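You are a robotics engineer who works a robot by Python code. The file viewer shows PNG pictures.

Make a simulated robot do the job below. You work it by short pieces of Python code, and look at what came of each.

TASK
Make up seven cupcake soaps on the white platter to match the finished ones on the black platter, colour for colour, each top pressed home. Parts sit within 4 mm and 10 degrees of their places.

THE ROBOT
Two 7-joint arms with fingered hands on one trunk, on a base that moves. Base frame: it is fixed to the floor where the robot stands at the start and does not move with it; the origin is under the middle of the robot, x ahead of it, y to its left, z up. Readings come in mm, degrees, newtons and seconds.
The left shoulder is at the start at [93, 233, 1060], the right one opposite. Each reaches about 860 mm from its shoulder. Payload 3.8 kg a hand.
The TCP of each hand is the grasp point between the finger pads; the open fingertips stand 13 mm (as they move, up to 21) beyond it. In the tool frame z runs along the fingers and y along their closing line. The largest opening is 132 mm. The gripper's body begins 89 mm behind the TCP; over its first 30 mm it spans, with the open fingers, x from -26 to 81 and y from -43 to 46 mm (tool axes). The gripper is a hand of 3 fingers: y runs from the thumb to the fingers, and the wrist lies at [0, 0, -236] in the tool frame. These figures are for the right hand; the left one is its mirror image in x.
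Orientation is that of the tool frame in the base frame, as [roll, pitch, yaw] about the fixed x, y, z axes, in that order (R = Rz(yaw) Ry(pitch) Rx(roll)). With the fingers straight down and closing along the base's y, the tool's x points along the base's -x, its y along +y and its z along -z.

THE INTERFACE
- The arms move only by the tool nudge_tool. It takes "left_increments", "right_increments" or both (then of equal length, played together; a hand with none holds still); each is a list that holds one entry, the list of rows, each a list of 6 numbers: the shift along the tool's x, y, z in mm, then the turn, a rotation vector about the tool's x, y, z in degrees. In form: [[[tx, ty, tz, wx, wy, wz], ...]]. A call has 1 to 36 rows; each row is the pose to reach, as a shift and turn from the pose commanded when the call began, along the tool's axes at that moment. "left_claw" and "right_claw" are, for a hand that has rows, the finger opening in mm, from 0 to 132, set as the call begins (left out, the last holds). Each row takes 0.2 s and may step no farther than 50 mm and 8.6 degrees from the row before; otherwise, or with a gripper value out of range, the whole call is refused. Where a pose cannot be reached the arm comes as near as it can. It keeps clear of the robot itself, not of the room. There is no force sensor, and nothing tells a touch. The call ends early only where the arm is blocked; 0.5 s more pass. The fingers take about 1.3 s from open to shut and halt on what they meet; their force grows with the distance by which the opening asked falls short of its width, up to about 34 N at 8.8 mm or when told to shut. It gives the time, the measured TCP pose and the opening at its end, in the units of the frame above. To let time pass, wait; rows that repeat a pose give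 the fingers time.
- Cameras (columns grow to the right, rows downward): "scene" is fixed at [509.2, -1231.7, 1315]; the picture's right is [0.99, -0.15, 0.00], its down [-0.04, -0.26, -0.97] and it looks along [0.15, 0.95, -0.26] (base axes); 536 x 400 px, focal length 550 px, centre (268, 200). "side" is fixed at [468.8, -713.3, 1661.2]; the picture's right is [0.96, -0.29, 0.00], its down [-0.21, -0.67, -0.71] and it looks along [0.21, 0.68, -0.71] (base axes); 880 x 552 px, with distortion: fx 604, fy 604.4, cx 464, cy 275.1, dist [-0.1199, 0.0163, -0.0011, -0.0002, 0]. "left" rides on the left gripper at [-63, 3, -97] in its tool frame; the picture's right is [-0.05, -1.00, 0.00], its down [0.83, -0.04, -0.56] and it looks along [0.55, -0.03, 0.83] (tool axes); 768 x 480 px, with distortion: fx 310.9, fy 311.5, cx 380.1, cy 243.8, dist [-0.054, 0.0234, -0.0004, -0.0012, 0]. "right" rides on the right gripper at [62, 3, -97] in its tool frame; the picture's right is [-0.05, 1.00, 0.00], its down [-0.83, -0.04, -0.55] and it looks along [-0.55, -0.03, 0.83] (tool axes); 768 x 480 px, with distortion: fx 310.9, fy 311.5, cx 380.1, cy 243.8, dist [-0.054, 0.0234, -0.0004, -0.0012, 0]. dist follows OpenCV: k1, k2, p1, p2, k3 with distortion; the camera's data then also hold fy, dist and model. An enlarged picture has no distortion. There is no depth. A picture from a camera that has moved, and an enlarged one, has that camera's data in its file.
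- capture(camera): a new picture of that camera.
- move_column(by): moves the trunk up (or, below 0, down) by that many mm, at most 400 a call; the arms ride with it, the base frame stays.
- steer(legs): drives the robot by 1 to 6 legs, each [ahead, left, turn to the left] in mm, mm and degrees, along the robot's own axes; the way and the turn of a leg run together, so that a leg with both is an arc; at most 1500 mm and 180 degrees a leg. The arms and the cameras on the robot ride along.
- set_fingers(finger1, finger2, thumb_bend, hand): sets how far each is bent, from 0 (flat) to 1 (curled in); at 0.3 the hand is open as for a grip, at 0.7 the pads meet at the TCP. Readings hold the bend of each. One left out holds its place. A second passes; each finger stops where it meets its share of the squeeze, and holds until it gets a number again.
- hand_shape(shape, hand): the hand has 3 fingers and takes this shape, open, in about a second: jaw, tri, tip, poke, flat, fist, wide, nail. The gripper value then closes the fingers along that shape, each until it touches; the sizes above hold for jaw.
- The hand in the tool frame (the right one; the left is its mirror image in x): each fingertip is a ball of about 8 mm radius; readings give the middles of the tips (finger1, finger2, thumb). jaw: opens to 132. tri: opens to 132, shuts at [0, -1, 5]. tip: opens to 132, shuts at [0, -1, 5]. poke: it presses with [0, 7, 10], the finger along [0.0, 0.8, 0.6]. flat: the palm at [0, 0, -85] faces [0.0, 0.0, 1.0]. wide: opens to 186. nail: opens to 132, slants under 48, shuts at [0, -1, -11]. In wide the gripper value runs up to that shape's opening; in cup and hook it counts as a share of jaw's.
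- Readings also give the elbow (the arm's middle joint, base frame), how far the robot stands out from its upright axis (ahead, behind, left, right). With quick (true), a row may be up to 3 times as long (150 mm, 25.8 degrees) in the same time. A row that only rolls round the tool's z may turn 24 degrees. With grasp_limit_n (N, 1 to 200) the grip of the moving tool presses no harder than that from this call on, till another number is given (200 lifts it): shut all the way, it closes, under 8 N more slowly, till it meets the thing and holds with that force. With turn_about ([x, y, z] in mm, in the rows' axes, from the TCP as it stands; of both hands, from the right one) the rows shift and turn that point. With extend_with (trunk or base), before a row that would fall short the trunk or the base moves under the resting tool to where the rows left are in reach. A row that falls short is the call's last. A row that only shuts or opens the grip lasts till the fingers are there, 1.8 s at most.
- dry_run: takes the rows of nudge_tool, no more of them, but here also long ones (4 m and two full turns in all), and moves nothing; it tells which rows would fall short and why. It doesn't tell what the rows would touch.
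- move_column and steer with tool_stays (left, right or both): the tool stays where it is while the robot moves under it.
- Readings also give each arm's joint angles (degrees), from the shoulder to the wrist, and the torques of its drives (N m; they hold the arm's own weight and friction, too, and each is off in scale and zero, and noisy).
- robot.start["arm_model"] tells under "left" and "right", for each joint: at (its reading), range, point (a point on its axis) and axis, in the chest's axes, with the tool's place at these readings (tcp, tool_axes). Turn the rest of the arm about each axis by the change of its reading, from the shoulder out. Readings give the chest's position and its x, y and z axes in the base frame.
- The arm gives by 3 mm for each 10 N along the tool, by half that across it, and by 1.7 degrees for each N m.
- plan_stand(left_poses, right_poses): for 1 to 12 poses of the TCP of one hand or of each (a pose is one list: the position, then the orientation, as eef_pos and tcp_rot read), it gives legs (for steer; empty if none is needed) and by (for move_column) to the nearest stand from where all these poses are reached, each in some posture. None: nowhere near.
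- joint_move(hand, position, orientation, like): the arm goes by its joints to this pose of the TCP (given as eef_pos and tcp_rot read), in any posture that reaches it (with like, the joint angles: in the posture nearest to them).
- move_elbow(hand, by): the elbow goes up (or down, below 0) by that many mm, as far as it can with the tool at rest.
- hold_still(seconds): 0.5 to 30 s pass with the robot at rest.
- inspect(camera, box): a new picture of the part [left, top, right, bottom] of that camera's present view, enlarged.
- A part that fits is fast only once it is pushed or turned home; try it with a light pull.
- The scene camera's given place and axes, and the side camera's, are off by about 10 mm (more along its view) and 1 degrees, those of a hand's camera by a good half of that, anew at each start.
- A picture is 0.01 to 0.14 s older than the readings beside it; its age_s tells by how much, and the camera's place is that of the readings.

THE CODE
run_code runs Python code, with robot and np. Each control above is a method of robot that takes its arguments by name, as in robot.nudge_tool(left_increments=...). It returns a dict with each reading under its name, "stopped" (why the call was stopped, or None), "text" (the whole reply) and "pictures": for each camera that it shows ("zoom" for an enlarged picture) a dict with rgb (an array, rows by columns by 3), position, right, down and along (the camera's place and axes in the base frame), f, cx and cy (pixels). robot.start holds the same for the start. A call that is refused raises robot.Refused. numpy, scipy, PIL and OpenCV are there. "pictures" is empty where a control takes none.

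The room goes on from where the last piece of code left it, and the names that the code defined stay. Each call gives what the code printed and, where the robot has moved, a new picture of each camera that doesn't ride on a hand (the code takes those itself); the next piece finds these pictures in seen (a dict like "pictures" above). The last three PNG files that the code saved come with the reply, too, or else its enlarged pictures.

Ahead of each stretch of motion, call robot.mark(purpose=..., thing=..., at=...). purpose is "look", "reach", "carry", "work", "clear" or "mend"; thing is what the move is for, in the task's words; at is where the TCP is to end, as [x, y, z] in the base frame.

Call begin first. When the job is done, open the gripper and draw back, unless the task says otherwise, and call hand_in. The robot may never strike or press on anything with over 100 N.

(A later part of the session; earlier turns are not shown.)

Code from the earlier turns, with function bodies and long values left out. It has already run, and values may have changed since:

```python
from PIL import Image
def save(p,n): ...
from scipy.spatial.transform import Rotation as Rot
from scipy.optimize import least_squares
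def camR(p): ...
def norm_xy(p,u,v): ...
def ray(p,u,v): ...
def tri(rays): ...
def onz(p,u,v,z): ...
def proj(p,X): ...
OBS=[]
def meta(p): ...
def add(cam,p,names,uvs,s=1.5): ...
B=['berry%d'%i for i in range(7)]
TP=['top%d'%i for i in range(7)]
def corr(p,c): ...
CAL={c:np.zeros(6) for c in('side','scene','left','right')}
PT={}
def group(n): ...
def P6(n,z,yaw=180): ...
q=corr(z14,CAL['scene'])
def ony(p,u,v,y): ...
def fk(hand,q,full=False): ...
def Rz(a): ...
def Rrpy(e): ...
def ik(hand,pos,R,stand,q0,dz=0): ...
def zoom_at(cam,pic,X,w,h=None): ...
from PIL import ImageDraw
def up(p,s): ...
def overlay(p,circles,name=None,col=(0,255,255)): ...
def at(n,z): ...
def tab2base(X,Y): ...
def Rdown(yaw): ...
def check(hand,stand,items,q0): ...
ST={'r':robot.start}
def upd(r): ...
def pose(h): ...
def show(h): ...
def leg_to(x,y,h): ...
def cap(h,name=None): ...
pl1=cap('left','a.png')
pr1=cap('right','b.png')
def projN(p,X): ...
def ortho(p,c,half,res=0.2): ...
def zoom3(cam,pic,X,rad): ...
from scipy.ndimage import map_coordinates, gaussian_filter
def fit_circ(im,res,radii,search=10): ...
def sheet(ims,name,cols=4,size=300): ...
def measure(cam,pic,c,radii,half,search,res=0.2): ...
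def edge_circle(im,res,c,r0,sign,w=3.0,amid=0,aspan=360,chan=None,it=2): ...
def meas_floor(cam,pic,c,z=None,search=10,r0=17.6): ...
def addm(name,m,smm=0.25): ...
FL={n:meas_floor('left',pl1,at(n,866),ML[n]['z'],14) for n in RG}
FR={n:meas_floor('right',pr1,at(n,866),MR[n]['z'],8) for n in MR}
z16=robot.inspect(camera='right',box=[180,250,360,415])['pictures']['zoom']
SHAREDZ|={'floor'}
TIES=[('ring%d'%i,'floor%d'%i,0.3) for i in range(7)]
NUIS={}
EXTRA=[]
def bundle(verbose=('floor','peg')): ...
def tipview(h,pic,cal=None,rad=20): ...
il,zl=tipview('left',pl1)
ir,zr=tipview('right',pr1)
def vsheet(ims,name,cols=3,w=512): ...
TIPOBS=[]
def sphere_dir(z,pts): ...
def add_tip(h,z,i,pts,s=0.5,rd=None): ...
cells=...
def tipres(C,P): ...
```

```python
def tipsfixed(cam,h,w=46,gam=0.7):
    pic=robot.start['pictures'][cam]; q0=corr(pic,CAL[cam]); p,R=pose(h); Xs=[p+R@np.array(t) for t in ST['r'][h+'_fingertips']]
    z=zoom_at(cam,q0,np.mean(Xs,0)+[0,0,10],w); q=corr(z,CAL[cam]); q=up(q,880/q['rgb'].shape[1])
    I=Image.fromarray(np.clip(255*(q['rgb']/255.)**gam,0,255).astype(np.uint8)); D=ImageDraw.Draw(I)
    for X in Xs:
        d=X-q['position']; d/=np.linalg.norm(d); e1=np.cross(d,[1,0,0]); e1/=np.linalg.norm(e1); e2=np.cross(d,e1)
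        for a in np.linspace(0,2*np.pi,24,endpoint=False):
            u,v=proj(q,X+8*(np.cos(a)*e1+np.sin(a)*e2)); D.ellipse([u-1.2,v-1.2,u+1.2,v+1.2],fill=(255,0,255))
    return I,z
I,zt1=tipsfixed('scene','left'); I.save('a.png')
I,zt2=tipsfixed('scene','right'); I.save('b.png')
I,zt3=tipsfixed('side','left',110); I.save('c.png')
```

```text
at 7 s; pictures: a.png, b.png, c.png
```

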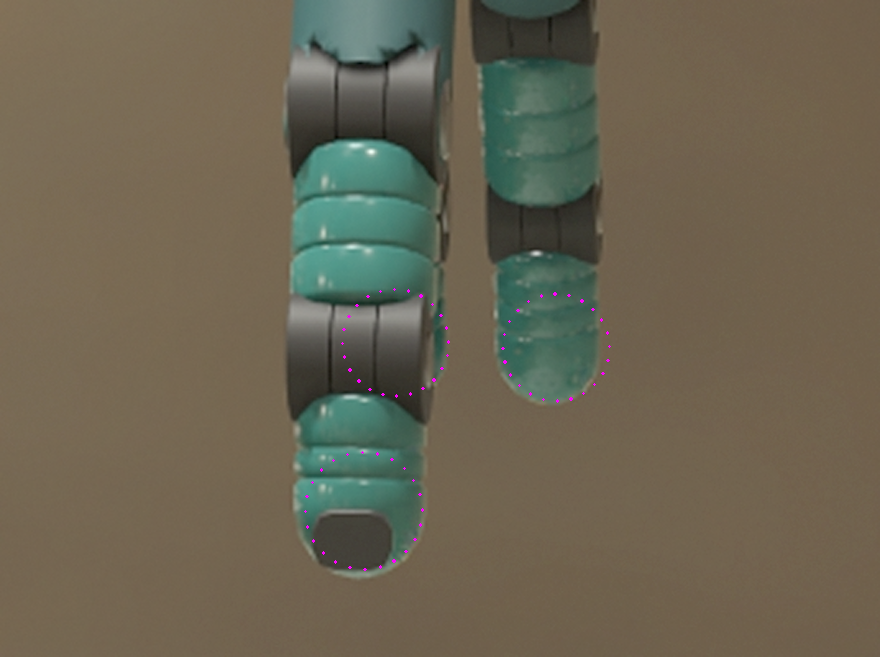

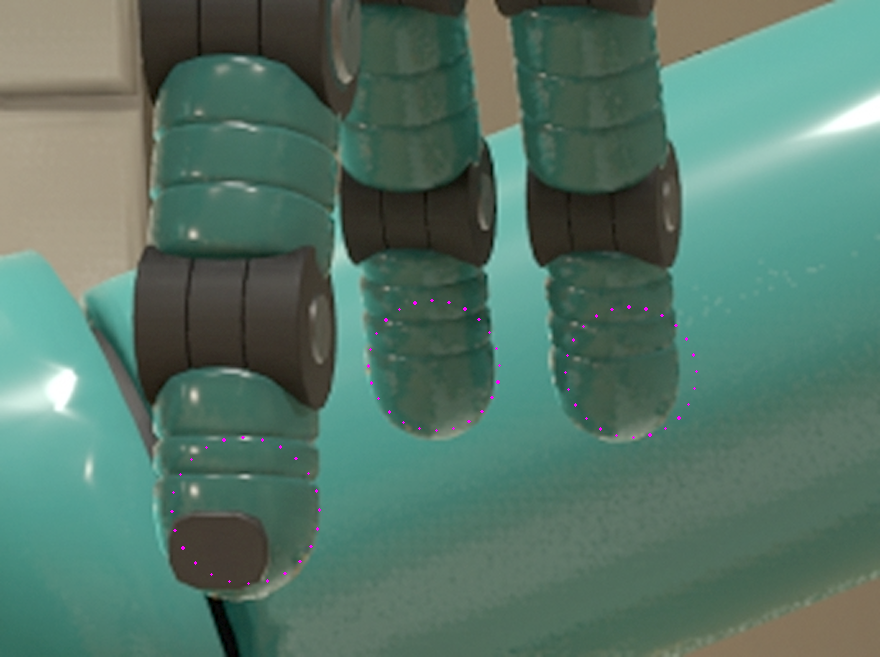

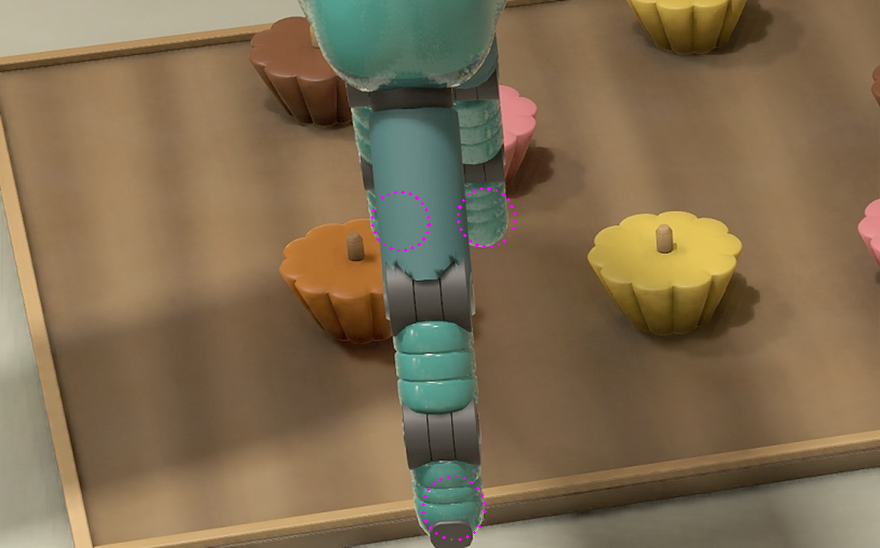

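```python
TR=[7.7,7.7,9.0]*2
def tipres(C,P):
    out=[]
    for (h,cn,D,Rt,s),r in zip(TIPOBS,TR):
        c=Rot.from_rotvec(np.radians(C[h][3:])).as_matrix()@(cn-C[h][:3])
        out+=list((np.linalg.norm(np.cross(D,c),axis=1)-r)/(s*2))
    return np.array(out)
FIX=[]
def addfix(cam,z,h,i,uv,sc,s=0.8):
    p,R=pose(h); X=p+R@np.array(ST['r'][h+'_fingertips'][i]); FIX.append((cam,meta(z),X,np.array(uv)/sc,s))
sc=880/536
addfix('scene',zt1,'left',2,(360,511),sc); addfix('scene',zt1,'left',0,(548,352),sc)
addfix('scene',zt2,'right',2,(237,520),sc); addfix('scene',zt2,'right',1,(429,373),sc); addfix('scene',zt2,'right',0,(615,377),sc)
addfix('side',zt3,'left',2,(450,512),1); addfix('side',zt3,'left',0,(482,220),1)
def fixres(C,P):
    out=[]
    for cam,z,X,uv,s in FIX:
        q=corr(z,C[cam]); out+=list((proj(q,X)-uv)*np.linalg.norm(X-q['position'])/q['f']/s)
    return np.array(out)
EXTRA[:]=[tipres,fixres]
bundle(('floor','peg','top0','berry0','ring0','mb0')); print(np.round(tipres(CAL,None),1)); print(np.round(fixres(CAL,None)*.8,1))

def yaw_of(R): return np.degrees(np.arctan2(R[1,0],R[0,0]))
def plan_path(p0,R0,wps,vmax=44.,amax=16.,wmax=7.5):
    """wps: list of dict(p, yaw or None, v (speed limit mm/row on the segment leading here), r (blend radius)). returns list of (p,R)"""
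    P=[np.array(p0,float)]+[np.array(w['p'],float) for w in wps]; RR=[R0]
    for w in wps: RR.append(w['R'] if 'R' in w else (Rdown(w['yaw']) if w.get('yaw') is not None else RR[-1]))
    from scipy.spatial.transform import Slerp
    L=[max(np.linalg.norm(P[i+1]-P[i]),1e-3) for i in range(len(wps))]
    ang=[np.degrees(Rot.from_matrix(RR[i+1]@RR[i].T).magnitude()) for i in range(len(wps))]
    L=[max(l,a*2.0) for l,a in zip(L,ang)]; cum=np.r_[0,np.cumsum(L)]
    sl=Slerp(cum,Rot.from_matrix(np.array(RR)))
    lin=lambda s:np.array([np.interp(s,cum,[p[k] for p in P]) for k in range(3)])
    rad=[0]+[min(w.get('r',30),L[i]*(1 if i==0 else .5),L[i+1]*(1 if i==len(wps)-2 else .5)) for i,w in enumerate(wps[:-1])]+[0]
    def pos(s):
        for i in range(1,len(wps)):
            if rad[i]>0 and abs(s-cum[i])<rad[i]:
                t=(s-cum[i]+rad[i])/(2*rad[i]); return (1-t)**2*lin(cum[i]-rad[i])+2*t*(1-t)*P[i]+t*t*lin(cum[i]+rad[i])
        return lin(s)
    n=600; s=np.linspace(0,cum[-1],n); ds=s[1]; seg=np.clip(np.searchsorted(cum,s)-1,0,len(wps)-1)
    v=np.array([min(wps[i].get('v',vmax),wmax*L[i]/max(ang[i],1e-6)) for i in seg]); v[0]=v[-1]=2.
    for i in range(1,n): v[i]=min(v[i],np.sqrt(v[i-1]**2+2*amax*ds))
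    for i in range(n-2,-1,-1): v[i]=min(v[i],np.sqrt(v[i+1]**2+2*amax*ds))
    t=np.r_[0,np.cumsum(ds/((v[1:]+v[:-1])/2))]; N=max(1,int(np.ceil(t[-1])))
    ss=np.interp(np.arange(1,N+1)*t[-1]/N,t,s)
    return [(pos(x),sl(min(x,cum[-1])).as_matrix()) for x in ss]
def to_rows(p0,R0,path):
    return [[float(x) for x in np.r_[R0.T@(p-p0),np.degrees(Rot.from_matrix(R0.T@R).as_rotvec())]] for p,R in path]
CMD={}
def move(h,wps,claw=None,limit=None,pre=0,post=0,ref=None,dry=False,other=None,**kw):
    p0,R0=pose(h) if ref is None else ref
    path=[(p0,R0)]*pre+(plan_path(p0,R0,wps,**kw) if wps else []); path+=[path[-1]]*post
    a={h+'_increments':to_rows(p0,R0,path)}
    if other:
        o,ow,oc=other; po,Ro=pose(o); opath=plan_path(po,Ro,ow); a[o+'_increments']=to_rows(po,Ro,opath)
        n=max(len(v) for v in a.values())
        for k in a: a[k]=a[k]+[a[k][-1]]*(n-len(a[k]))
    a={k:[v] for k,v in a.items()}
    if dry: print(len(path),'rows;',robot.dry_run(**a)['text']); return
    if other and oc is not None: a[o+'_claw']=oc
    if claw is not None: a[h+'_claw']=claw
    if limit is not None: a['grasp_limit_n']=limit
    r=upd(robot.nudge_tool(**a)); CMD[h]=path[-1]
    if other: CMD[o]=opath[-1]
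    if 'short' in r['text'] or r.get('stopped'): print(r['text'].split('chest axes')[-1])
    return r
def rob2base(v): x,y,h=ST['r']['robot x, y, heading']; return Rz(h)@np.array(v,float)+[x,y,0]
RPARK=rob2base([380,-380,1100]); print(RPARK)
move('left',[dict(p=at('peg2',985),yaw=150)],other=('right',[dict(p=RPARK,yaw=105)],None),dry=True)
st=ST['r']['robot x, y, heading']
check('left',st,[('peg%d'%i,z,150) for i in (4,5,6) for z in(895,980)],[100,45,-50,80,-60,90,0])
```

```text
left [-7.0, 8.02, -6.83, 0.16, 0.16, 0.22] sd [0.97, 0.64, 0.7, 0.22, 0.26, 0.17]
right [4.05, 6.11, -3.59, 0.13, -0.06, -0.08] sd [0.51, 0.45, 0.61, 0.12, 0.11, 0.11]
berry0 [ 663.4 -116.3  890.5] [1.  0.9 1.1]
floor0 [507.7 273.7 874.8] [0.6 0.8 1.2]
floor1 [583.8 318.2 874.8] [0.5 0.9 1.2]
floor2 [660.2 274.7 874.8] [0.6 0.8 1.2]
floor3 [660.9 186.7 874.8] [0.6 0.7 1.2]
floor4 [584.9 142.2 874.8] [0.6 0.7 1.2]
floor5 [508.3 185.7 874.8] [0.5 0.7 1.2]
floor6 [584.3 230.3 874.8] [0.5 0.7 1.2]
mb0 [778.4 316.2 937.2] [1.  2.2 1.2]
peg0 [640.1 794.6 900.1] [1.5 5.6 2. ]
peg1 [683.3 723.1 900.1] [1.5 5.2 2. ]
peg2 [625.5 632.9 900.1] [1.3 4.6 2. ]
peg3 [733.3 608.1 900.1] [1.4 4.6 2. ]
peg4 [790.1 811.1 900.1] [1.8 5.9 2. ]
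peg5 [863.8 700.1 900.1] [1.9 5.4 2. ]
peg6 [831.5 598.3 900.1] [1.7 4.7 2. ]
ring0 [507.7 273.7 880.9] [0.6 0.8 0.9]
top0 [ 750.8 -130.8  898.3] [1.2 0.9 1.2]
rms/sigma 0.22 nuis rms 0.21
[-0.6 -0.4 -0.5 -0.5 -0.5  0.3  1.1 -0.4  0.5 -0.6  0.9  0.1  0.  -1.  -0.6 -0.3  0.  -0.  -0.5  0.3 -0.1  1.  -0.1 -0.8  0.8 -0.5  0.1 -0.2  0.5
 -0.2  0.4 -0.2  0.3  0.5 -0.2  0.1  0.4]
[ -0.4   0.5   0.1  -0.2   0.2  -0.3  24.8   0.6 -24.1  -0.8   0.2  -0.2   0.2   0.1]
[ 467.8 -160.9 1100. ]
11 rows; every row is in reach
left fingertips at the last pose, as now bent (base frame): [[674.0, 691.0, 980.0], [654.0, 703.0, 980.0], [589.0, 568.0, 981.0]]
right fingertips at the last pose, as now bent (base frame): [[536.0, -129.0, 1095.0], [543.0, -152.0, 1095.0], [396.0, -180.0, 1096.0]]
   peg4 895 150 err 0.0 [  96.   90.  -60.   47.  -86.   97. -128.] [ 501.7  742.  1092.5]
   peg4 980 150 err 0.0 [ 115.   86.  -67.   35.  -93.  107. -134.] [ 520.3  716.  1129.1]
   peg5 895 150 err 0.0 [ 109.   73.  -68.   35.  -90.   98. -121.] [ 569.7  663.7 1091.1]
   peg5 980 150 err 1.5 [ 127.   63.  -88.   11.  -83.  104. -134.] [ 590.   600.8 1140.6]
   peg6 895 150 err 0.0 [103.  78. -60.  66. -89.  99. -96.] [ 551.5  691.6 1082.7]
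   peg6 980 150 err 0.0 [115.  76. -61.  59. -90. 109. -99.] [ 558.6  672.7 1119.1]
at 7 s; pictures: scene, side
```

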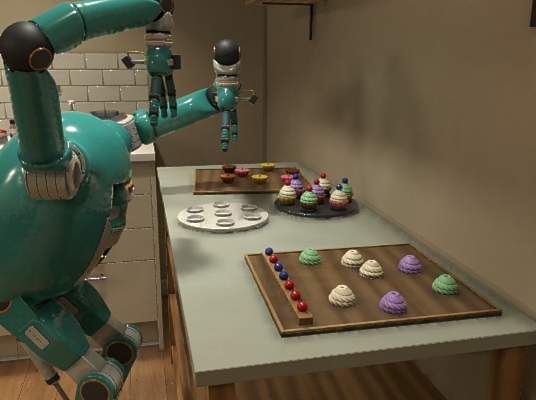

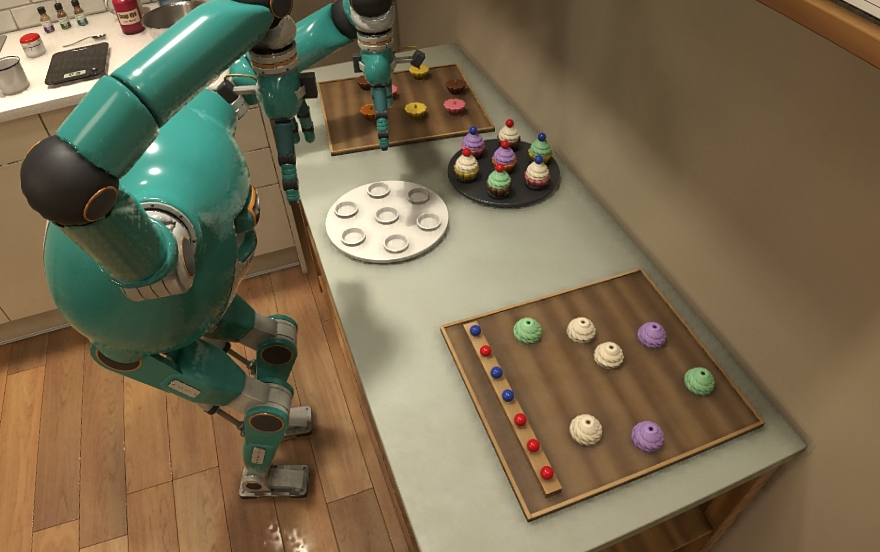

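```python
a,b=FIX[3],FIX[4]; FIX[3]=(a[0],a[1],b[2],a[3],a[4]); FIX[4]=(b[0],b[1],a[2],b[3],b[4])
bundle(('floor6','peg2'))
tgt=at('peg2',965)
robot.mark(purpose='reach',thing='orange base',at=[float(x) for x in at('peg2',895)])
r=move('left',[dict(p=tgt,yaw=150)],claw=76,other=('right',[dict(p=RPARK,yaw=100)],None))
show('left'); show('right'); print(tgt)
pl=cap('left','a.png')
```

```text
left [-6.99, 8.03, -6.84, 0.16, 0.16, 0.23] sd [0.97, 0.64, 0.7, 0.22, 0.26, 0.17]
right [4.04, 6.12, -3.57, 0.13, -0.06, -0.08] sd [0.51, 0.45, 0.61, 0.12, 0.11, 0.1]
floor6 [584.4 230.3 874.7] [0.5 0.7 1.2]
peg2 [625.5 633.1 900. ] [1.3 4.6 2. ]
rms/sigma 0.22 nuis rms 0.22
t 9.9 left [628.3, 632.0, 965.5] [-179.9, -0.2, 149.6] open 75.1 tips [[-12.3, 46.0, 4.6], [11.6, 45.4, 4.7], [-0.8, -46.3, 4.4]] q [112.5, 115.0, -67.9, 114.4, -68.4, 98.0, -81.4] base [163.4, 282.0, -10.5] chest [210.4, 277.5, 1049.0]
t 9.9 right [468.5, -159.6, 1098.5] [-179.8, 0.0, 100.2] open 131.7 tips [[12.6, 73.9, 4.8], [-12.1, 73.7, 5.3], [-0.5, -74.9, 3.6]] q [44.6, 146.5, -6.2, 99.6, -35.7, 92.8, 172.4] base [163.4, 282.0, -10.5] chest [210.4, 277.5, 1049.0]
[625.5 633.1 965. ]
at 10 s; pictures: scene, side, a.png
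```

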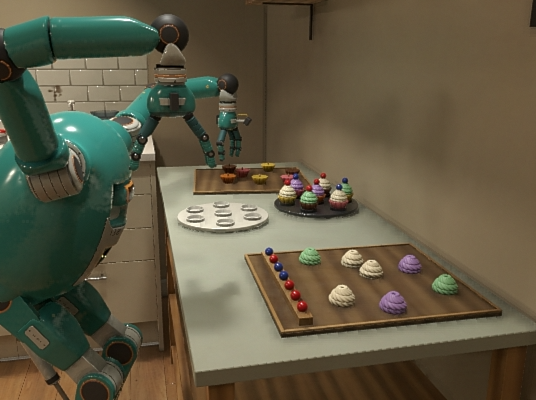

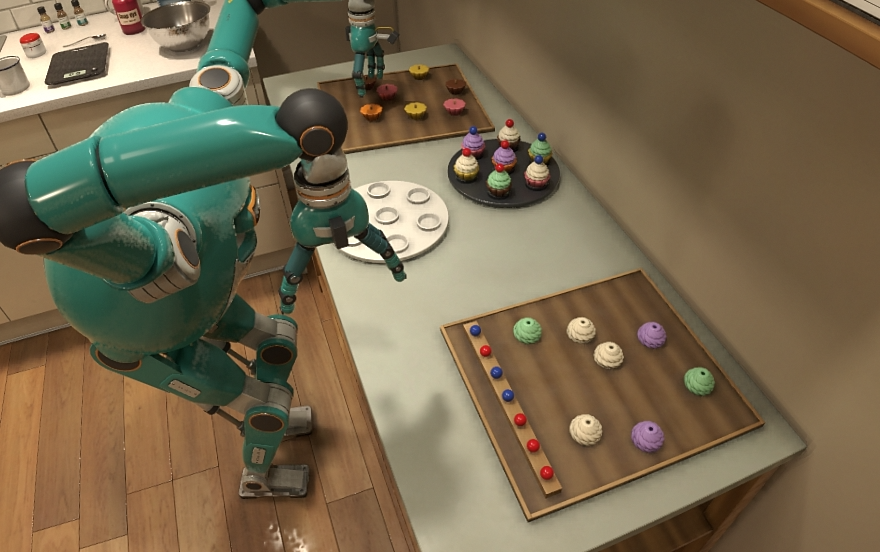

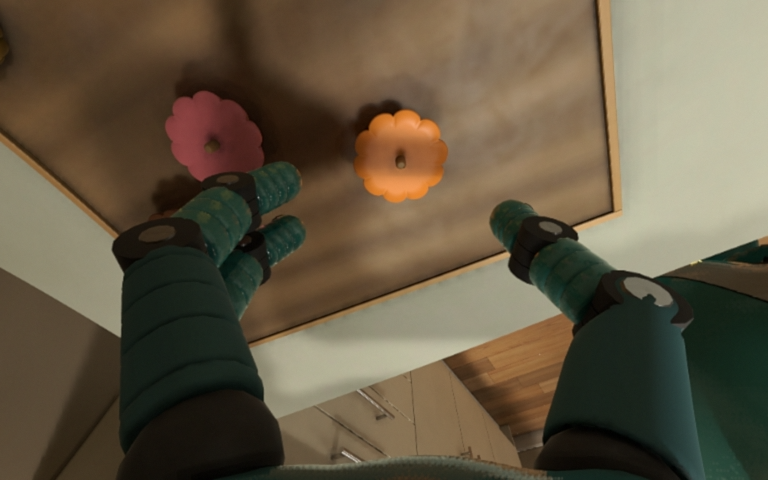

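```python
def meas_base(cam,pic,c,show_=True):
    z=zoom3(cam,pic,c,42); q=corr(z,CAL[cam]); res=0.2; im=ortho(q,c,42,res); n=im.shape[0]; c0=(n-1)/2
    f=gaussian_filter(im.astype(float),(1.2,1.2,0))+6; lf=np.log(f)
    yy,xx=np.mgrid[:n,:n]; rr=np.hypot(xx-c0,yy-c0)*res
    ch=np.stack([lf[...,0]-lf[...,1],lf[...,1]-lf[...,2],0.5*lf.mean(-1)],-1)
    cen=np.zeros(2); a=np.linspace(0,2*np.pi,240,endpoint=False)
    for w in (8,4,3):
        R_=np.arange(26.3-w,26.3+w,0.05); xs=cen[0]+np.outer(np.cos(a),R_); ys=cen[1]+np.outer(np.sin(a),R_)
        v=np.stack([map_coordinates(ch[...,k],[c0-ys/res,c0+xs/res],order=3) for k in range(3)],-1)
        d=np.linalg.norm(np.gradient(v,axis=1),axis=-1); j=d.argmax(1); P=np.stack([xs[np.arange(240),j],ys[np.arange(240),j]],1)
        def model(x):
            D=P-x[:2]; th=np.arctan2(D[:,1],D[:,0]); return np.hypot(*D.T)-(x[2]+x[4]*np.abs(np.cos(5*(th-x[3])))**0.8)
        best=min((least_squares(model,[cen[0],cen[1],25,ph,2.3],loss='cauchy',f_scale=0.25,bounds=([-20,-20,22,-9,1],[20,20,28,9,4])) for ph in np.radians([0,9,18,27])),key=lambda s:s.cost)
        cen=best.x[:2]
    e=model(best.x); X=np.array(c,float)+[cen[0],cen[1],0]; I=Image.fromarray(np.clip(255*(im/255.)**.7,0,255).astype(np.uint8)); D=ImageDraw.Draw(I)
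    for p,ee in zip(P,e): x,y=c0+p[0]/res,c0-p[1]/res; D.ellipse([x-1,y-1,x+1,y+1],fill=(0,255,255) if abs(ee)<.4 else (255,0,0))
    x,y=c0+cen[0]/res,c0-cen[1]/res; D.ellipse([x-15,y-15,x+15,y+15],outline=(0,255,255))
    return dict(X=X,r=best.x[2]+best.x[4],depth=best.x[4],ph=np.degrees(best.x[3])%36,n=int((abs(e)<.4).sum()),z=z,uv=proj(q,X),I=I,pxmm=q['f']/(camR(q)[2]@(X-q['position'])),cam=cam)
def pm(m): print({k:(np.round(v,2).tolist()) for k,v in m.items() if k in('X','r','n','ph','depth')})
ms=[meas_base('left',pl,at(n,891.5)) for n in('peg2','peg1')]
for m in ms: pm(m)
sheet([m['I'] for m in ms],'a.png',2,500)
save(ms[0]['z'],'b.png')
il,zl=tipview('left',pl); vsheet(il,'c.png')
```

```text
{'X': [625.27, 631.06, 891.5], 'r': 28.29, 'depth': 3.04, 'ph': 1.51, 'n': 238}
{'X': [683.35, 722.24, 891.5], 'r': 28.48, 'depth': 2.8, 'ph': 4.48, 'n': 177}
at 10 s; pictures: a.png, b.png, c.png
```

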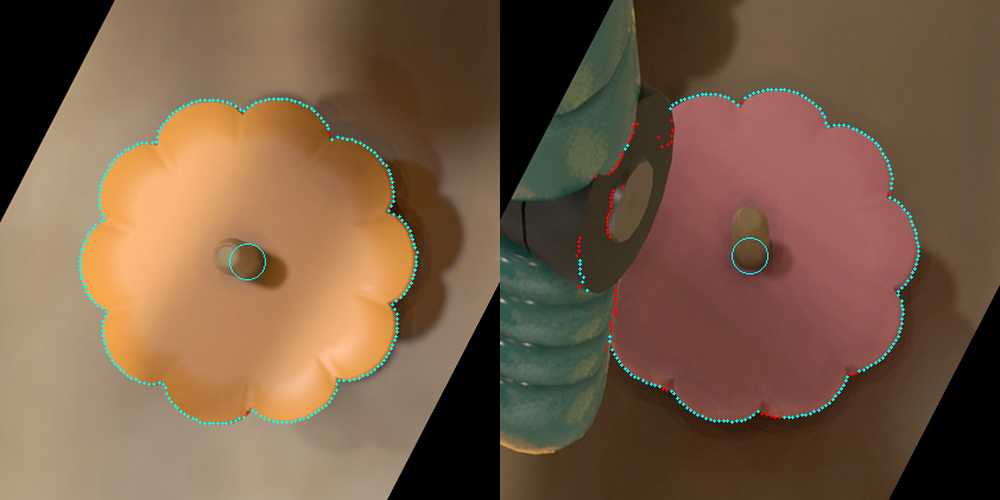

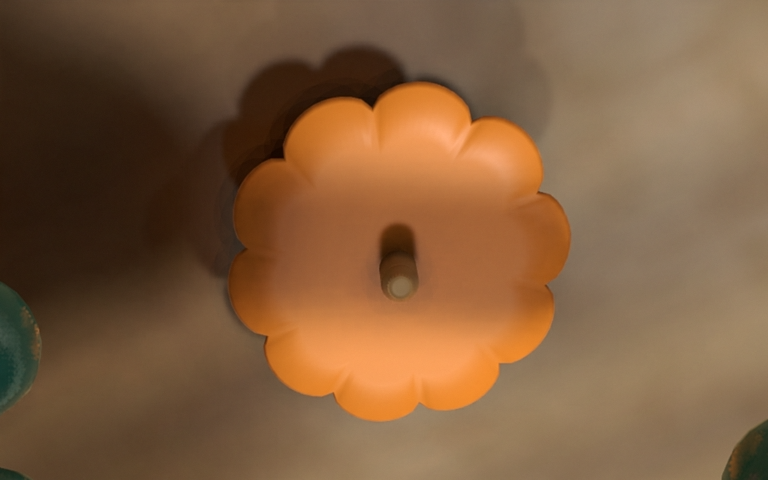

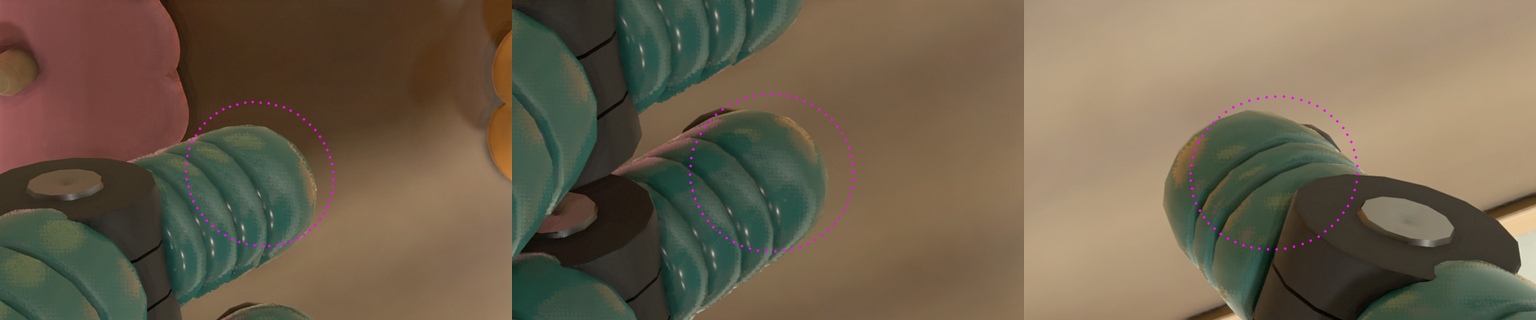

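```python
def camtool(p,rd,h):
    R=Rrpy(rd[h+'_tcp_rot']); return R.T@(p['position']-np.array(rd[h+'_eef_pos'])), np.round(R.T@np.array(p['along']),4).tolist(), np.round(R.T@np.array(p['right']),4).tolist()
print(camtool(robot.start['pictures']['left'],robot.start,'left'))
print(camtool(pl1,{'left_tcp_rot':[-180,0,170.0],'left_eef_pos':[603.1,277,1066.1]},'left'))
print(camtool(pl,ST['r'],'left'))
print(camtool(robot.start['pictures']['right'],robot.start,'right'))
print(camtool(pr1,{'right_tcp_rot':[179.9,0.1,169.6],'right_eef_pos':[440.3,34.7,1165.5]},'right'))
pr2=cap('right','a.png'); print(camtool(pr2,ST['r'],'right'))
I,zt4=tipsfixed('scene','left'); I.save('b.png')
I,zt5=tipsfixed('side','left',70); I.save('c.png')
```

```text
(array([-61.2,   4.4, -97.4]), [0.5525, -0.0287, 0.833], [-0.0541, -0.9985, 0.0016])
(array([-63.6,   2.9, -96.4]), [0.5541, -0.0282, 0.8319], [-0.049, -0.9989, -0.0013])
(array([-61.4,   5.3, -96.5]), [0.5533, -0.0289, 0.8325], [-0.0514, -0.9987, -0.0006])
(array([ 63.2,   3.8, -95.8]), [-0.5526, -0.0299, 0.8329], [-0.0538, 0.9986, -0.0001])
(array([ 63.2,   3.6, -96.7]), [-0.5529, -0.0273, 0.8328], [-0.0499, 0.9987, -0.0005])
(array([ 62.2,   3.3, -98.6]), [-0.5539, -0.0284, 0.8321], [-0.0513, 0.9987, 0.0])
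at 10 s; pictures: a.png, b.png, c.png
```

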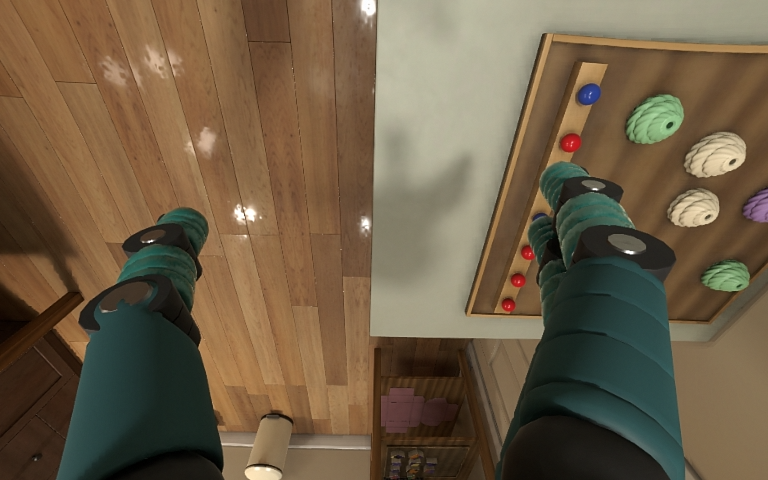

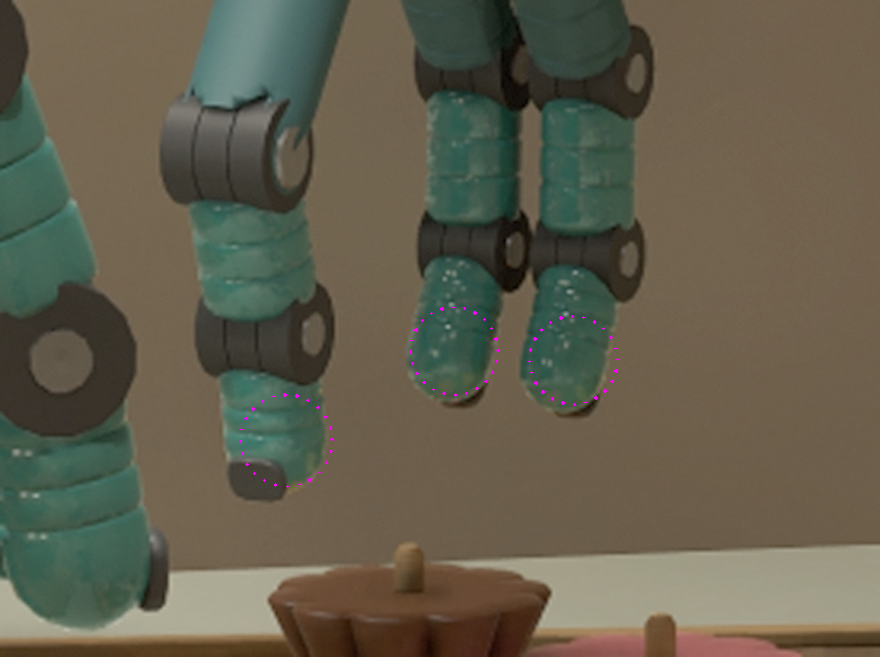

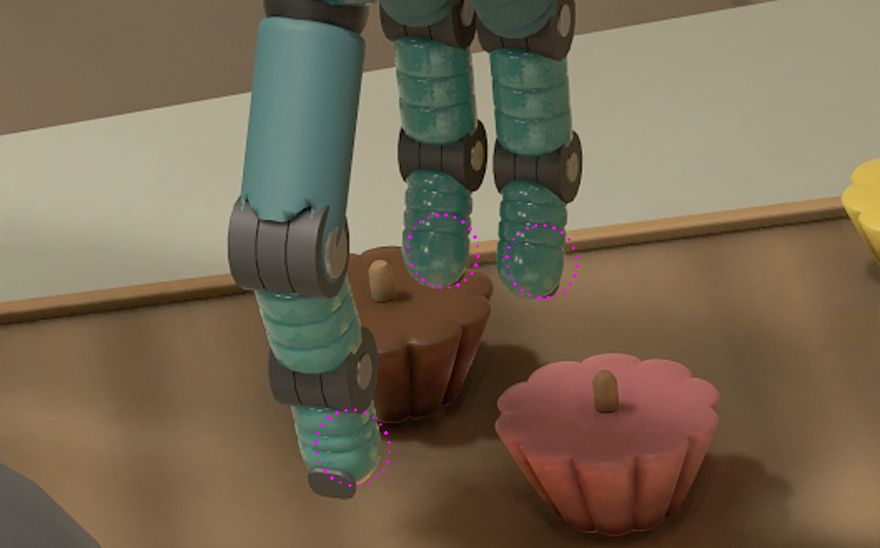

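```python
def mount(h):
    s=1 if h=='right' else -1
    al=np.array([-s*0.5533,-0.0286,0.8325]); ri=np.array([-0.0515,s*0.9987,0.0]); al/=np.linalg.norm(al); ri-=al*(ri@al); ri/=np.linalg.norm(ri)
    return np.array([s*62.5,3.3,-97.]),np.array([ri,np.cross(al,ri),al])
EST={}
def cap(h,name=None):
    r=upd(robot.capture(camera=h)); p=dict(r['pictures'][h]); pm_,Rm=mount(h)
    p1=np.array(r[h+'_eef_pos']); R1=Rrpy(r[h+'_tcp_rot']); U,_,Vt=np.linalg.svd(camR(p)); R2=(U@Vt).T@Rm
    R=Rot.from_matrix(np.array([R1,R2])).mean().as_matrix(); p2=p['position']-R@pm_; pe=(p1+p2)/2
    EST[h]=(pe,R,tuple(r[h+'_eef_pos'])); p['position']=pe+R@pm_; p['right'],p['down'],p['along']=Rm@R.T; p['tool']=(pe,R)
    if name: save(p,name)
    return p
def pose(h):
    r=ST['r']
    if h in EST and EST[h][2]==tuple(r[h+'_eef_pos']): return EST[h][0].copy(),EST[h][1].copy()
    return np.array(r[h+'_eef_pos'],float),Rrpy(r[h+'_tcp_rot'])
_zoom3=zoom3
def zoom3(cam,pic,X,rad):
    z=dict(_zoom3(cam,pic,X,rad))
    for k in('position','right','down','along'): z[k]=pic[k]
    return z
# redo the tip observations with the rigid mount
old=[(-12.3,73.7,5.2),(12,73.7,5.2),(0,-75,4.4),(12.3,73.9,5),(-12.1,73.7,5.2),(0,-74.9,4)]
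for i,t in enumerate(old):
    h,cn,D,Rt,s=TIPOBS[i]; pm_,Rm=mount(h); TIPOBS[i]=(h,Rm@(np.array(t)-pm_),D,Rm,s)
def add_tip2(h,z,i,pts,t=None,s=0.5):
    pm_,Rm=mount(h); t=np.array(ST['r'][h+'_fingertips'][i] if t is None else t,float); t[0]=[12,-12,0][i]*(1 if h=='right' else -1)
    D=np.array([np.r_[norm_xy(z,*q),1] for q in pts]); D/=np.linalg.norm(D,axis=1)[:,None]
    TIPOBS.append((h,Rm@(t-pm_),D,Rm,s)); TR.append([7.7,7.7,9.0][i])
for z,i,ox,pts in [(zl[0],0,0,[(250,125),(285,138),(310,165),(316,195),(300,235)]),(zl[1],1,512,[(755,110),(795,120),(820,150),(827,185),(810,228)]),(zl[2],2,1024,[(1248,110),(1205,122),(1175,152),(1164,195),(1175,240)])]:
    add_tip2('left',z,i,[((x-ox)*1.5,y*1.5) for x,y in pts])
import inspect as _i
pl=cap('left'); pr2=cap('right')
ms=[meas_base('left',pl,at(n,891.5)) for n in('peg2','peg1')]
for m,n in zip(ms,('rim2','rim1')): addm(n,m); pm(m)
SHAREDZ|={'rim'}; TIES+=[('peg%d'%i,'rim%d'%i,0.2) for i in range(7)]
def pegrim(C,P): return [(P('peg2')[2]-P('rim2')[2]-8.5)/0.7]
EXTRA[:]=[tipres,fixres,pegrim]
z17=dict(robot.inspect(camera='right',box=[560,70,768,300])['pictures']['zoom']); save(z17,'a.png')
z18=dict(robot.inspect(camera='right',box=[470,225,570,320])['pictures']['zoom']); save(z18,'b.png')
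for z in(z17,z18):
    for k in('position','right','down','along'): z[k]=pr2[k]
q=corr(z17,CAL['right']); print([(n,proj(q,PT[n])) for n in ['berry0','berry1']+TP])
q=corr(z18,CAL['right']); print([(n,proj(q,PT[n])) for n in B[4:]])
```

```text
Traceback (most recent call last):
  File "code22", line 34, in <module>
    pl=cap('left'); pr2=cap('right')
  File "code22", line 9, in cap
    p1=np.array(r[h+'_eef_pos']); R1=Rrpy(r[h+'_tcp_rot']); U,_,Vt=np.linalg.svd(camR(p)); R2=(U@Vt).T@Rm
                ~^^^^^^^^^^^^^^
KeyError: 'left_eef_pos'
at 10 s; pictures: none, as the robot has not moved
```

```python
def cap(h,name=None):
    rc=robot.capture(camera=h); r=ST['r']; p=dict(rc['pictures'][h]); pm_,Rm=mount(h)
    p1=np.array(r[h+'_eef_pos']); R1=Rrpy(r[h+'_tcp_rot']); U,_,Vt=np.linalg.svd(camR(p)); R2=(U@Vt).T@Rm
    R=Rot.from_matrix(np.array([R1,R2])).mean().as_matrix(); p2=p['position']-R@pm_; pe=(p1+p2)/2
    p['raw']=(p['position'].copy(),p2-p1)
    EST[h]=(pe,R,tuple(r[h+'_eef_pos'])); p['position']=pe+R@pm_; p['right'],p['down'],p['along']=Rm@R.T; p['tool']=(pe,R)
    if name: save(p,name)
    return p
print(pl['position'])
for k in range(3): pl=cap('left'); print(pl['raw'])
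print(robot.capture(camera='left')['text'])
pr2=cap('right')
ms=[meas_base('left',pl,at(n,891.5)) for n in('peg2','peg1')]
for m,n in zip(ms,('rim2','rim1')): addm(n,m); pm(m)
SHAREDZ|={'rim'}; TIES+=[('peg%d'%i,'rim%d'%i,0.2) for i in range(7)]
def pegrim(C,P): return [(P('peg2')[2]-P('rim2')[2]-8.5)/0.7]
EXTRA[:]=[tipres,fixres,pegrim]
z17=dict(robot.inspect(camera='right',box=[560,70,768,300])['pictures']['zoom']); save(z17,'a.png')
z18=dict(robot.inspect(camera='right',box=[470,225,570,320])['pictures']['zoom']); save(z18,'b.png')
print(z17['position'],pr2['raw'])
for z in(z17,z18):
    for k in('position','right','down','along'): z[k]=pr2[k]
q=corr(z17,CAL['right']); print([(n,proj(q,PT[n])) for n in ['berry0','berry1']+TP])
q=corr(z18,CAL['right']); print([(n,proj(q,PT[n])) for n in B[4:]])
```

```text
[ 684.3  605.5 1061.8]
(array([ 684.3,  605.5, 1061.8]), array([ 0. ,  2.3, -0.5]))
(array([ 684.3,  605.5, 1061.8]), array([ 0. ,  2.3, -0.5]))
(array([ 684.3,  605.5, 1061.8]), array([ 0. ,  2.3, -0.5]))
taken
{'X': [625.2, 629.97, 891.5], 'r': 28.33, 'depth': 3.06, 'ph': 1.49, 'n': 237}
{'X': [683.33, 721.29, 891.5], 'r': 28.53, 'depth': 2.8, 'ph': 4.43, 'n': 177}
[ 461.1  -97.7 1197.1] (array([ 461.1,  -97.7, 1197.1]), array([ 0.1, -0.3,  1.6]))
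[('berry0', array([385.3,  51.2])), ('berry1', array([345.6, 152.9])), ('top0', array([558.6, 114.7])), ('top1', array([689.7, 191.9])), ('top2', array([638.1, 306.9])), ('top3', array([374.2, 447.2])), ('top4', array([812.1, 297. ])), ('top5', array([703.1, 450.1])), ('top6', array([461.6, 501.2]))]
[('berry4', array([426.3, 135.3])), ('berry5', array([369.8, 274.7])), ('berry6', array([321.7, 397.1]))]
at 10 s; pictures: a.png, b.png
```

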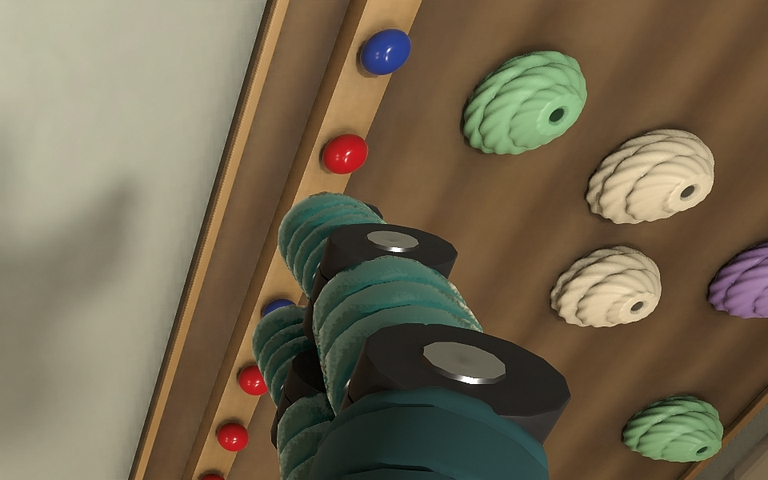

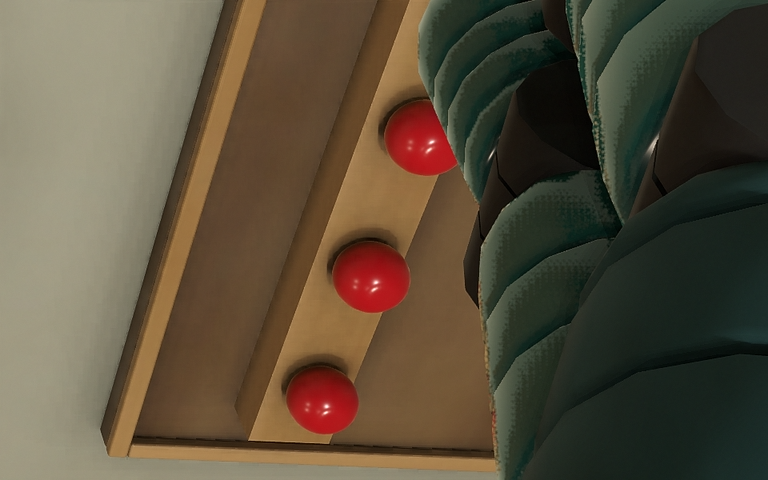

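```python
add('right',z17,['berry0','berry1','top0','top1','top2','top5'],[(385.5,52),(345,154),(556,115.5),(687.5,192),(637,306.5),(701.5,450)])
add('right',z18,['berry5','berry6'],[(371,276.5),(322.5,399.5)],3)
src=bundle.__code__
import types
# loosen the per-picture pose noise to what the readings show
bundle.__code__=src.replace(co_consts=tuple(src.co_consts))
def _patch(code):
    cs=[]
    for c in code.co_consts:
        if isinstance(c,types.CodeType): c=_patch(c)
        elif c==(.3,.3,.3,.08,.08,.08): c=(.6,.6,.6,.1,.1,.1); print('patched')
        cs.append(c)
    return code.replace(co_consts=tuple(cs))
bundle.__code__=_patch(src)
bundle(('floor6','rim','peg2','ring0','top0','berry0','mb0')); print(np.round(tipres(CAL,None),1))
ZR=PT['rim2'][2]
m=meas_base('left',pl,at('peg2',ZR)); pm(m)
def tcp_for(X,yaw,off): return np.array(X,float)-Rdown(yaw)@np.array(off,float)
G=tcp_for(m['X'],150,[0,1.5,-1.0]); print(G)
robot.mark(purpose='reach',thing='orange base',at=[float(x) for x in G])
r=move('left',[dict(p=G+[0,0,25],yaw=150),dict(p=G,v=14)]); show('left')
pl=cap('left','a.png'); m=meas_base('left',pl,m['X']); pm(m); p,R=pose('left'); print('in tool',R.T@(m['X']-p))
I,_=tipsfixed('scene','left',56); I.save('b.png')
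```

```text
patched
left [-6.76, 6.75, -6.4, 0.34, 0.2, 0.15] sd [0.78, 0.62, 0.62, 0.24, 0.26, 0.16]
right [4.41, 5.13, -3.54, 0.16, -0.04, -0.16] sd [0.47, 0.43, 0.56, 0.11, 0.1, 0.1]
berry0 [ 663.4 -116.2  890. ] [0.9 0.7 1. ]
floor6 [584.3 230.3 874.5] [0.5 0.7 1.2]
mb0 [778.4 315.5 937.1] [0.9 1.9 1.1]
peg2 [625.7 629.7 901.1] [0.8 0.8 1.2]
rim1 [683.4 720.  892.5] [0.8 1.4 1.4]
rim2 [625.7 629.7 892.5] [0.8 0.8 1.3]
ring0 [507.7 273.8 880.7] [0.5 0.9 0.9]
top0 [ 750.7 -131.   897.7] [1.1 0.8 1.1]
rms/sigma 0.25 nuis rms 0.24
[-1.  -0.3 -0.6 -0.8 -0.9  0.5  0.6 -0.5  0.  -0.5  0.4 -0.2  0.1 -0.4 -0.1  0.1 -0.2  0.2 -0.4  0.3 -0.   1.  -0.  -0.7  0.7 -0.2  0.3 -0.   0.6
  0.   0.1 -0.2  0.   0.1 -0.4 -0.1  0.6 -0.2  0.1  0.4  0.3  0.   0.6  0.7  0.2 -0.4 -1.  -0.2 -0.2 -0.4 -0.7 -0.4]
{'X': [625.94, 629.53, 892.48], 'r': 28.04, 'depth': 2.99, 'ph': 1.5, 'n': 237}
[625.2 628.2 891.5]
t 11.4 left [624.0, 626.3, 891.1] [179.8, 0.3, 150.2] open 75.1 tips [[-12.3, 46.0, 4.6], [11.6, 45.4, 4.7], [-0.8, -46.3, 4.4]] q [104.7, 116.2, -73.3, 121.1, -73.5, 84.1, -79.4] base [163.4, 282.0, -10.5] chest [210.3, 277.4, 1049.0]
{'X': [625.76, 628.91, 892.48], 'r': 28.01, 'depth': 2.92, 'ph': 1.5, 'n': 233}
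in tool [-0.5  3.1 -1.7]
at 11 s; pictures: scene, side, a.png, b.png
```

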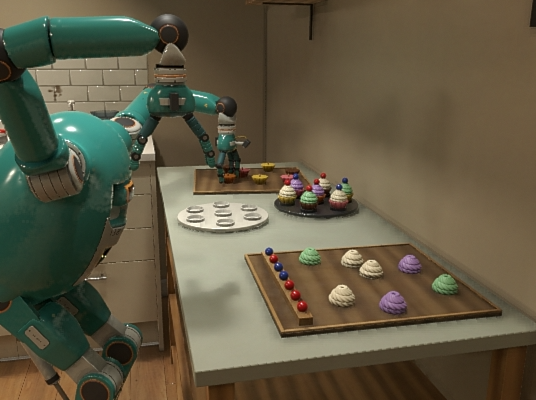

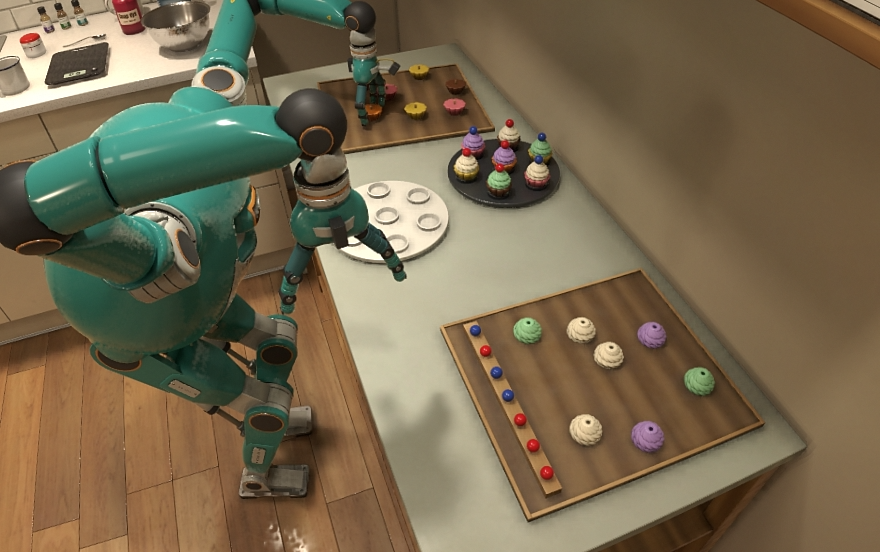

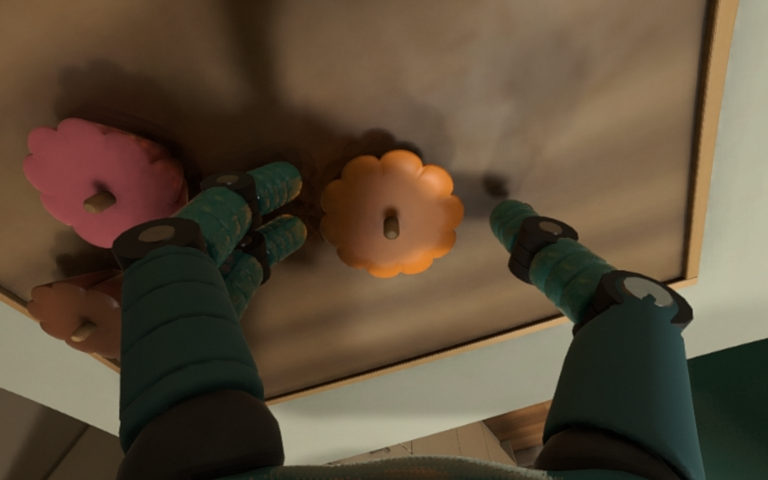

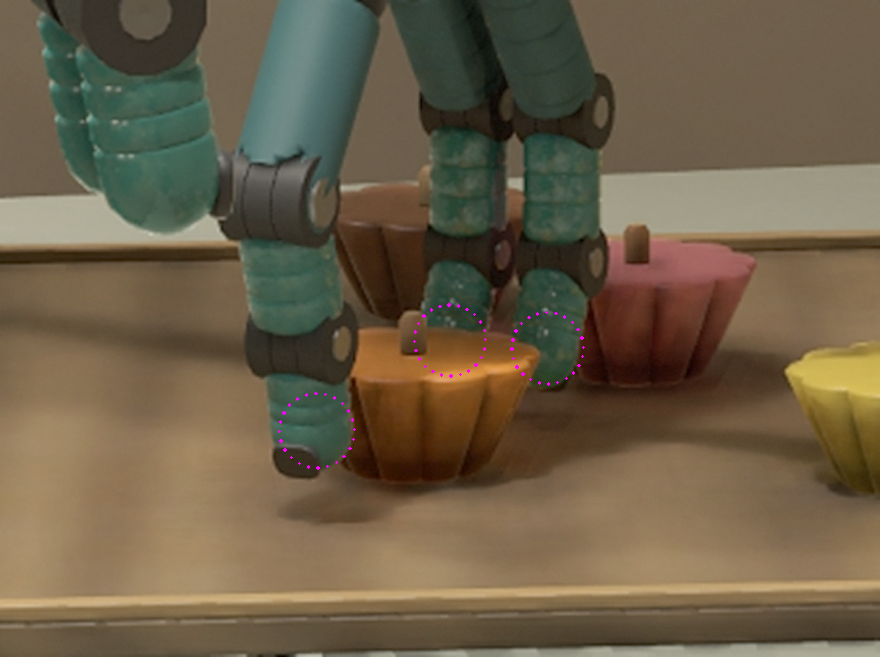

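```python
def intool(h,pic,uv,x):
    p,R=pic['tool']; o,d=ray(corr(pic,CAL[h]),*uv); o=R.T@(o-p); d=R.T@d; return o+d*(x-o[0])/d[0]
print('open76', intool('left',pl,(228,178),-22),intool('left',pl,(156,233),-23),intool('left',pl,(550,226),-11),intool('left',pl,(648,291),-12))
addm('rim2',m)
def grip(h,claw,limit):
    return upd(robot.nudge_tool(**{h+'_increments':[[[0,0,0,0,0,0]]],h+'_claw':claw,'grasp_limit_n':limit}))
r=grip('left',0,10); show('left')
pl=cap('left','a.png'); m=meas_base('left',pl,m['X']); pm(m); p,R=pose('left'); print('in tool',R.T@(m['X']-p))
I,_=tipsfixed('scene','left',56); I.save('b.png'); m['I'].save('c.png')
```

```text
open76 [-22.   54.7 -17.5] [-23.   56.4 -50.8] [-11.  -48.9 -18. ] [-12.  -59.1 -50.2]
t 13.5 left [624.4, 625.9, 891.0] [179.9, 0.3, 150.2] open 34.2 tips [[-11.4, 22.0, 4.1], [12.0, 23.7, 3.3], [0.5, -22.1, 2.1]] q [104.7, 116.1, -73.3, 121.0, -73.5, 84.1, -79.3] base [163.4, 282.0, -10.5] chest [210.4, 277.4, 1048.9]
{'X': [617.22, 632.53, 892.48], 'r': 28.92, 'depth': 1.82, 'ph': 1.6, 'n': 89}
in tool [ 9.3  2.2 -1.8]
at 13 s; pictures: scene, side, a.png, b.png, c.png
```

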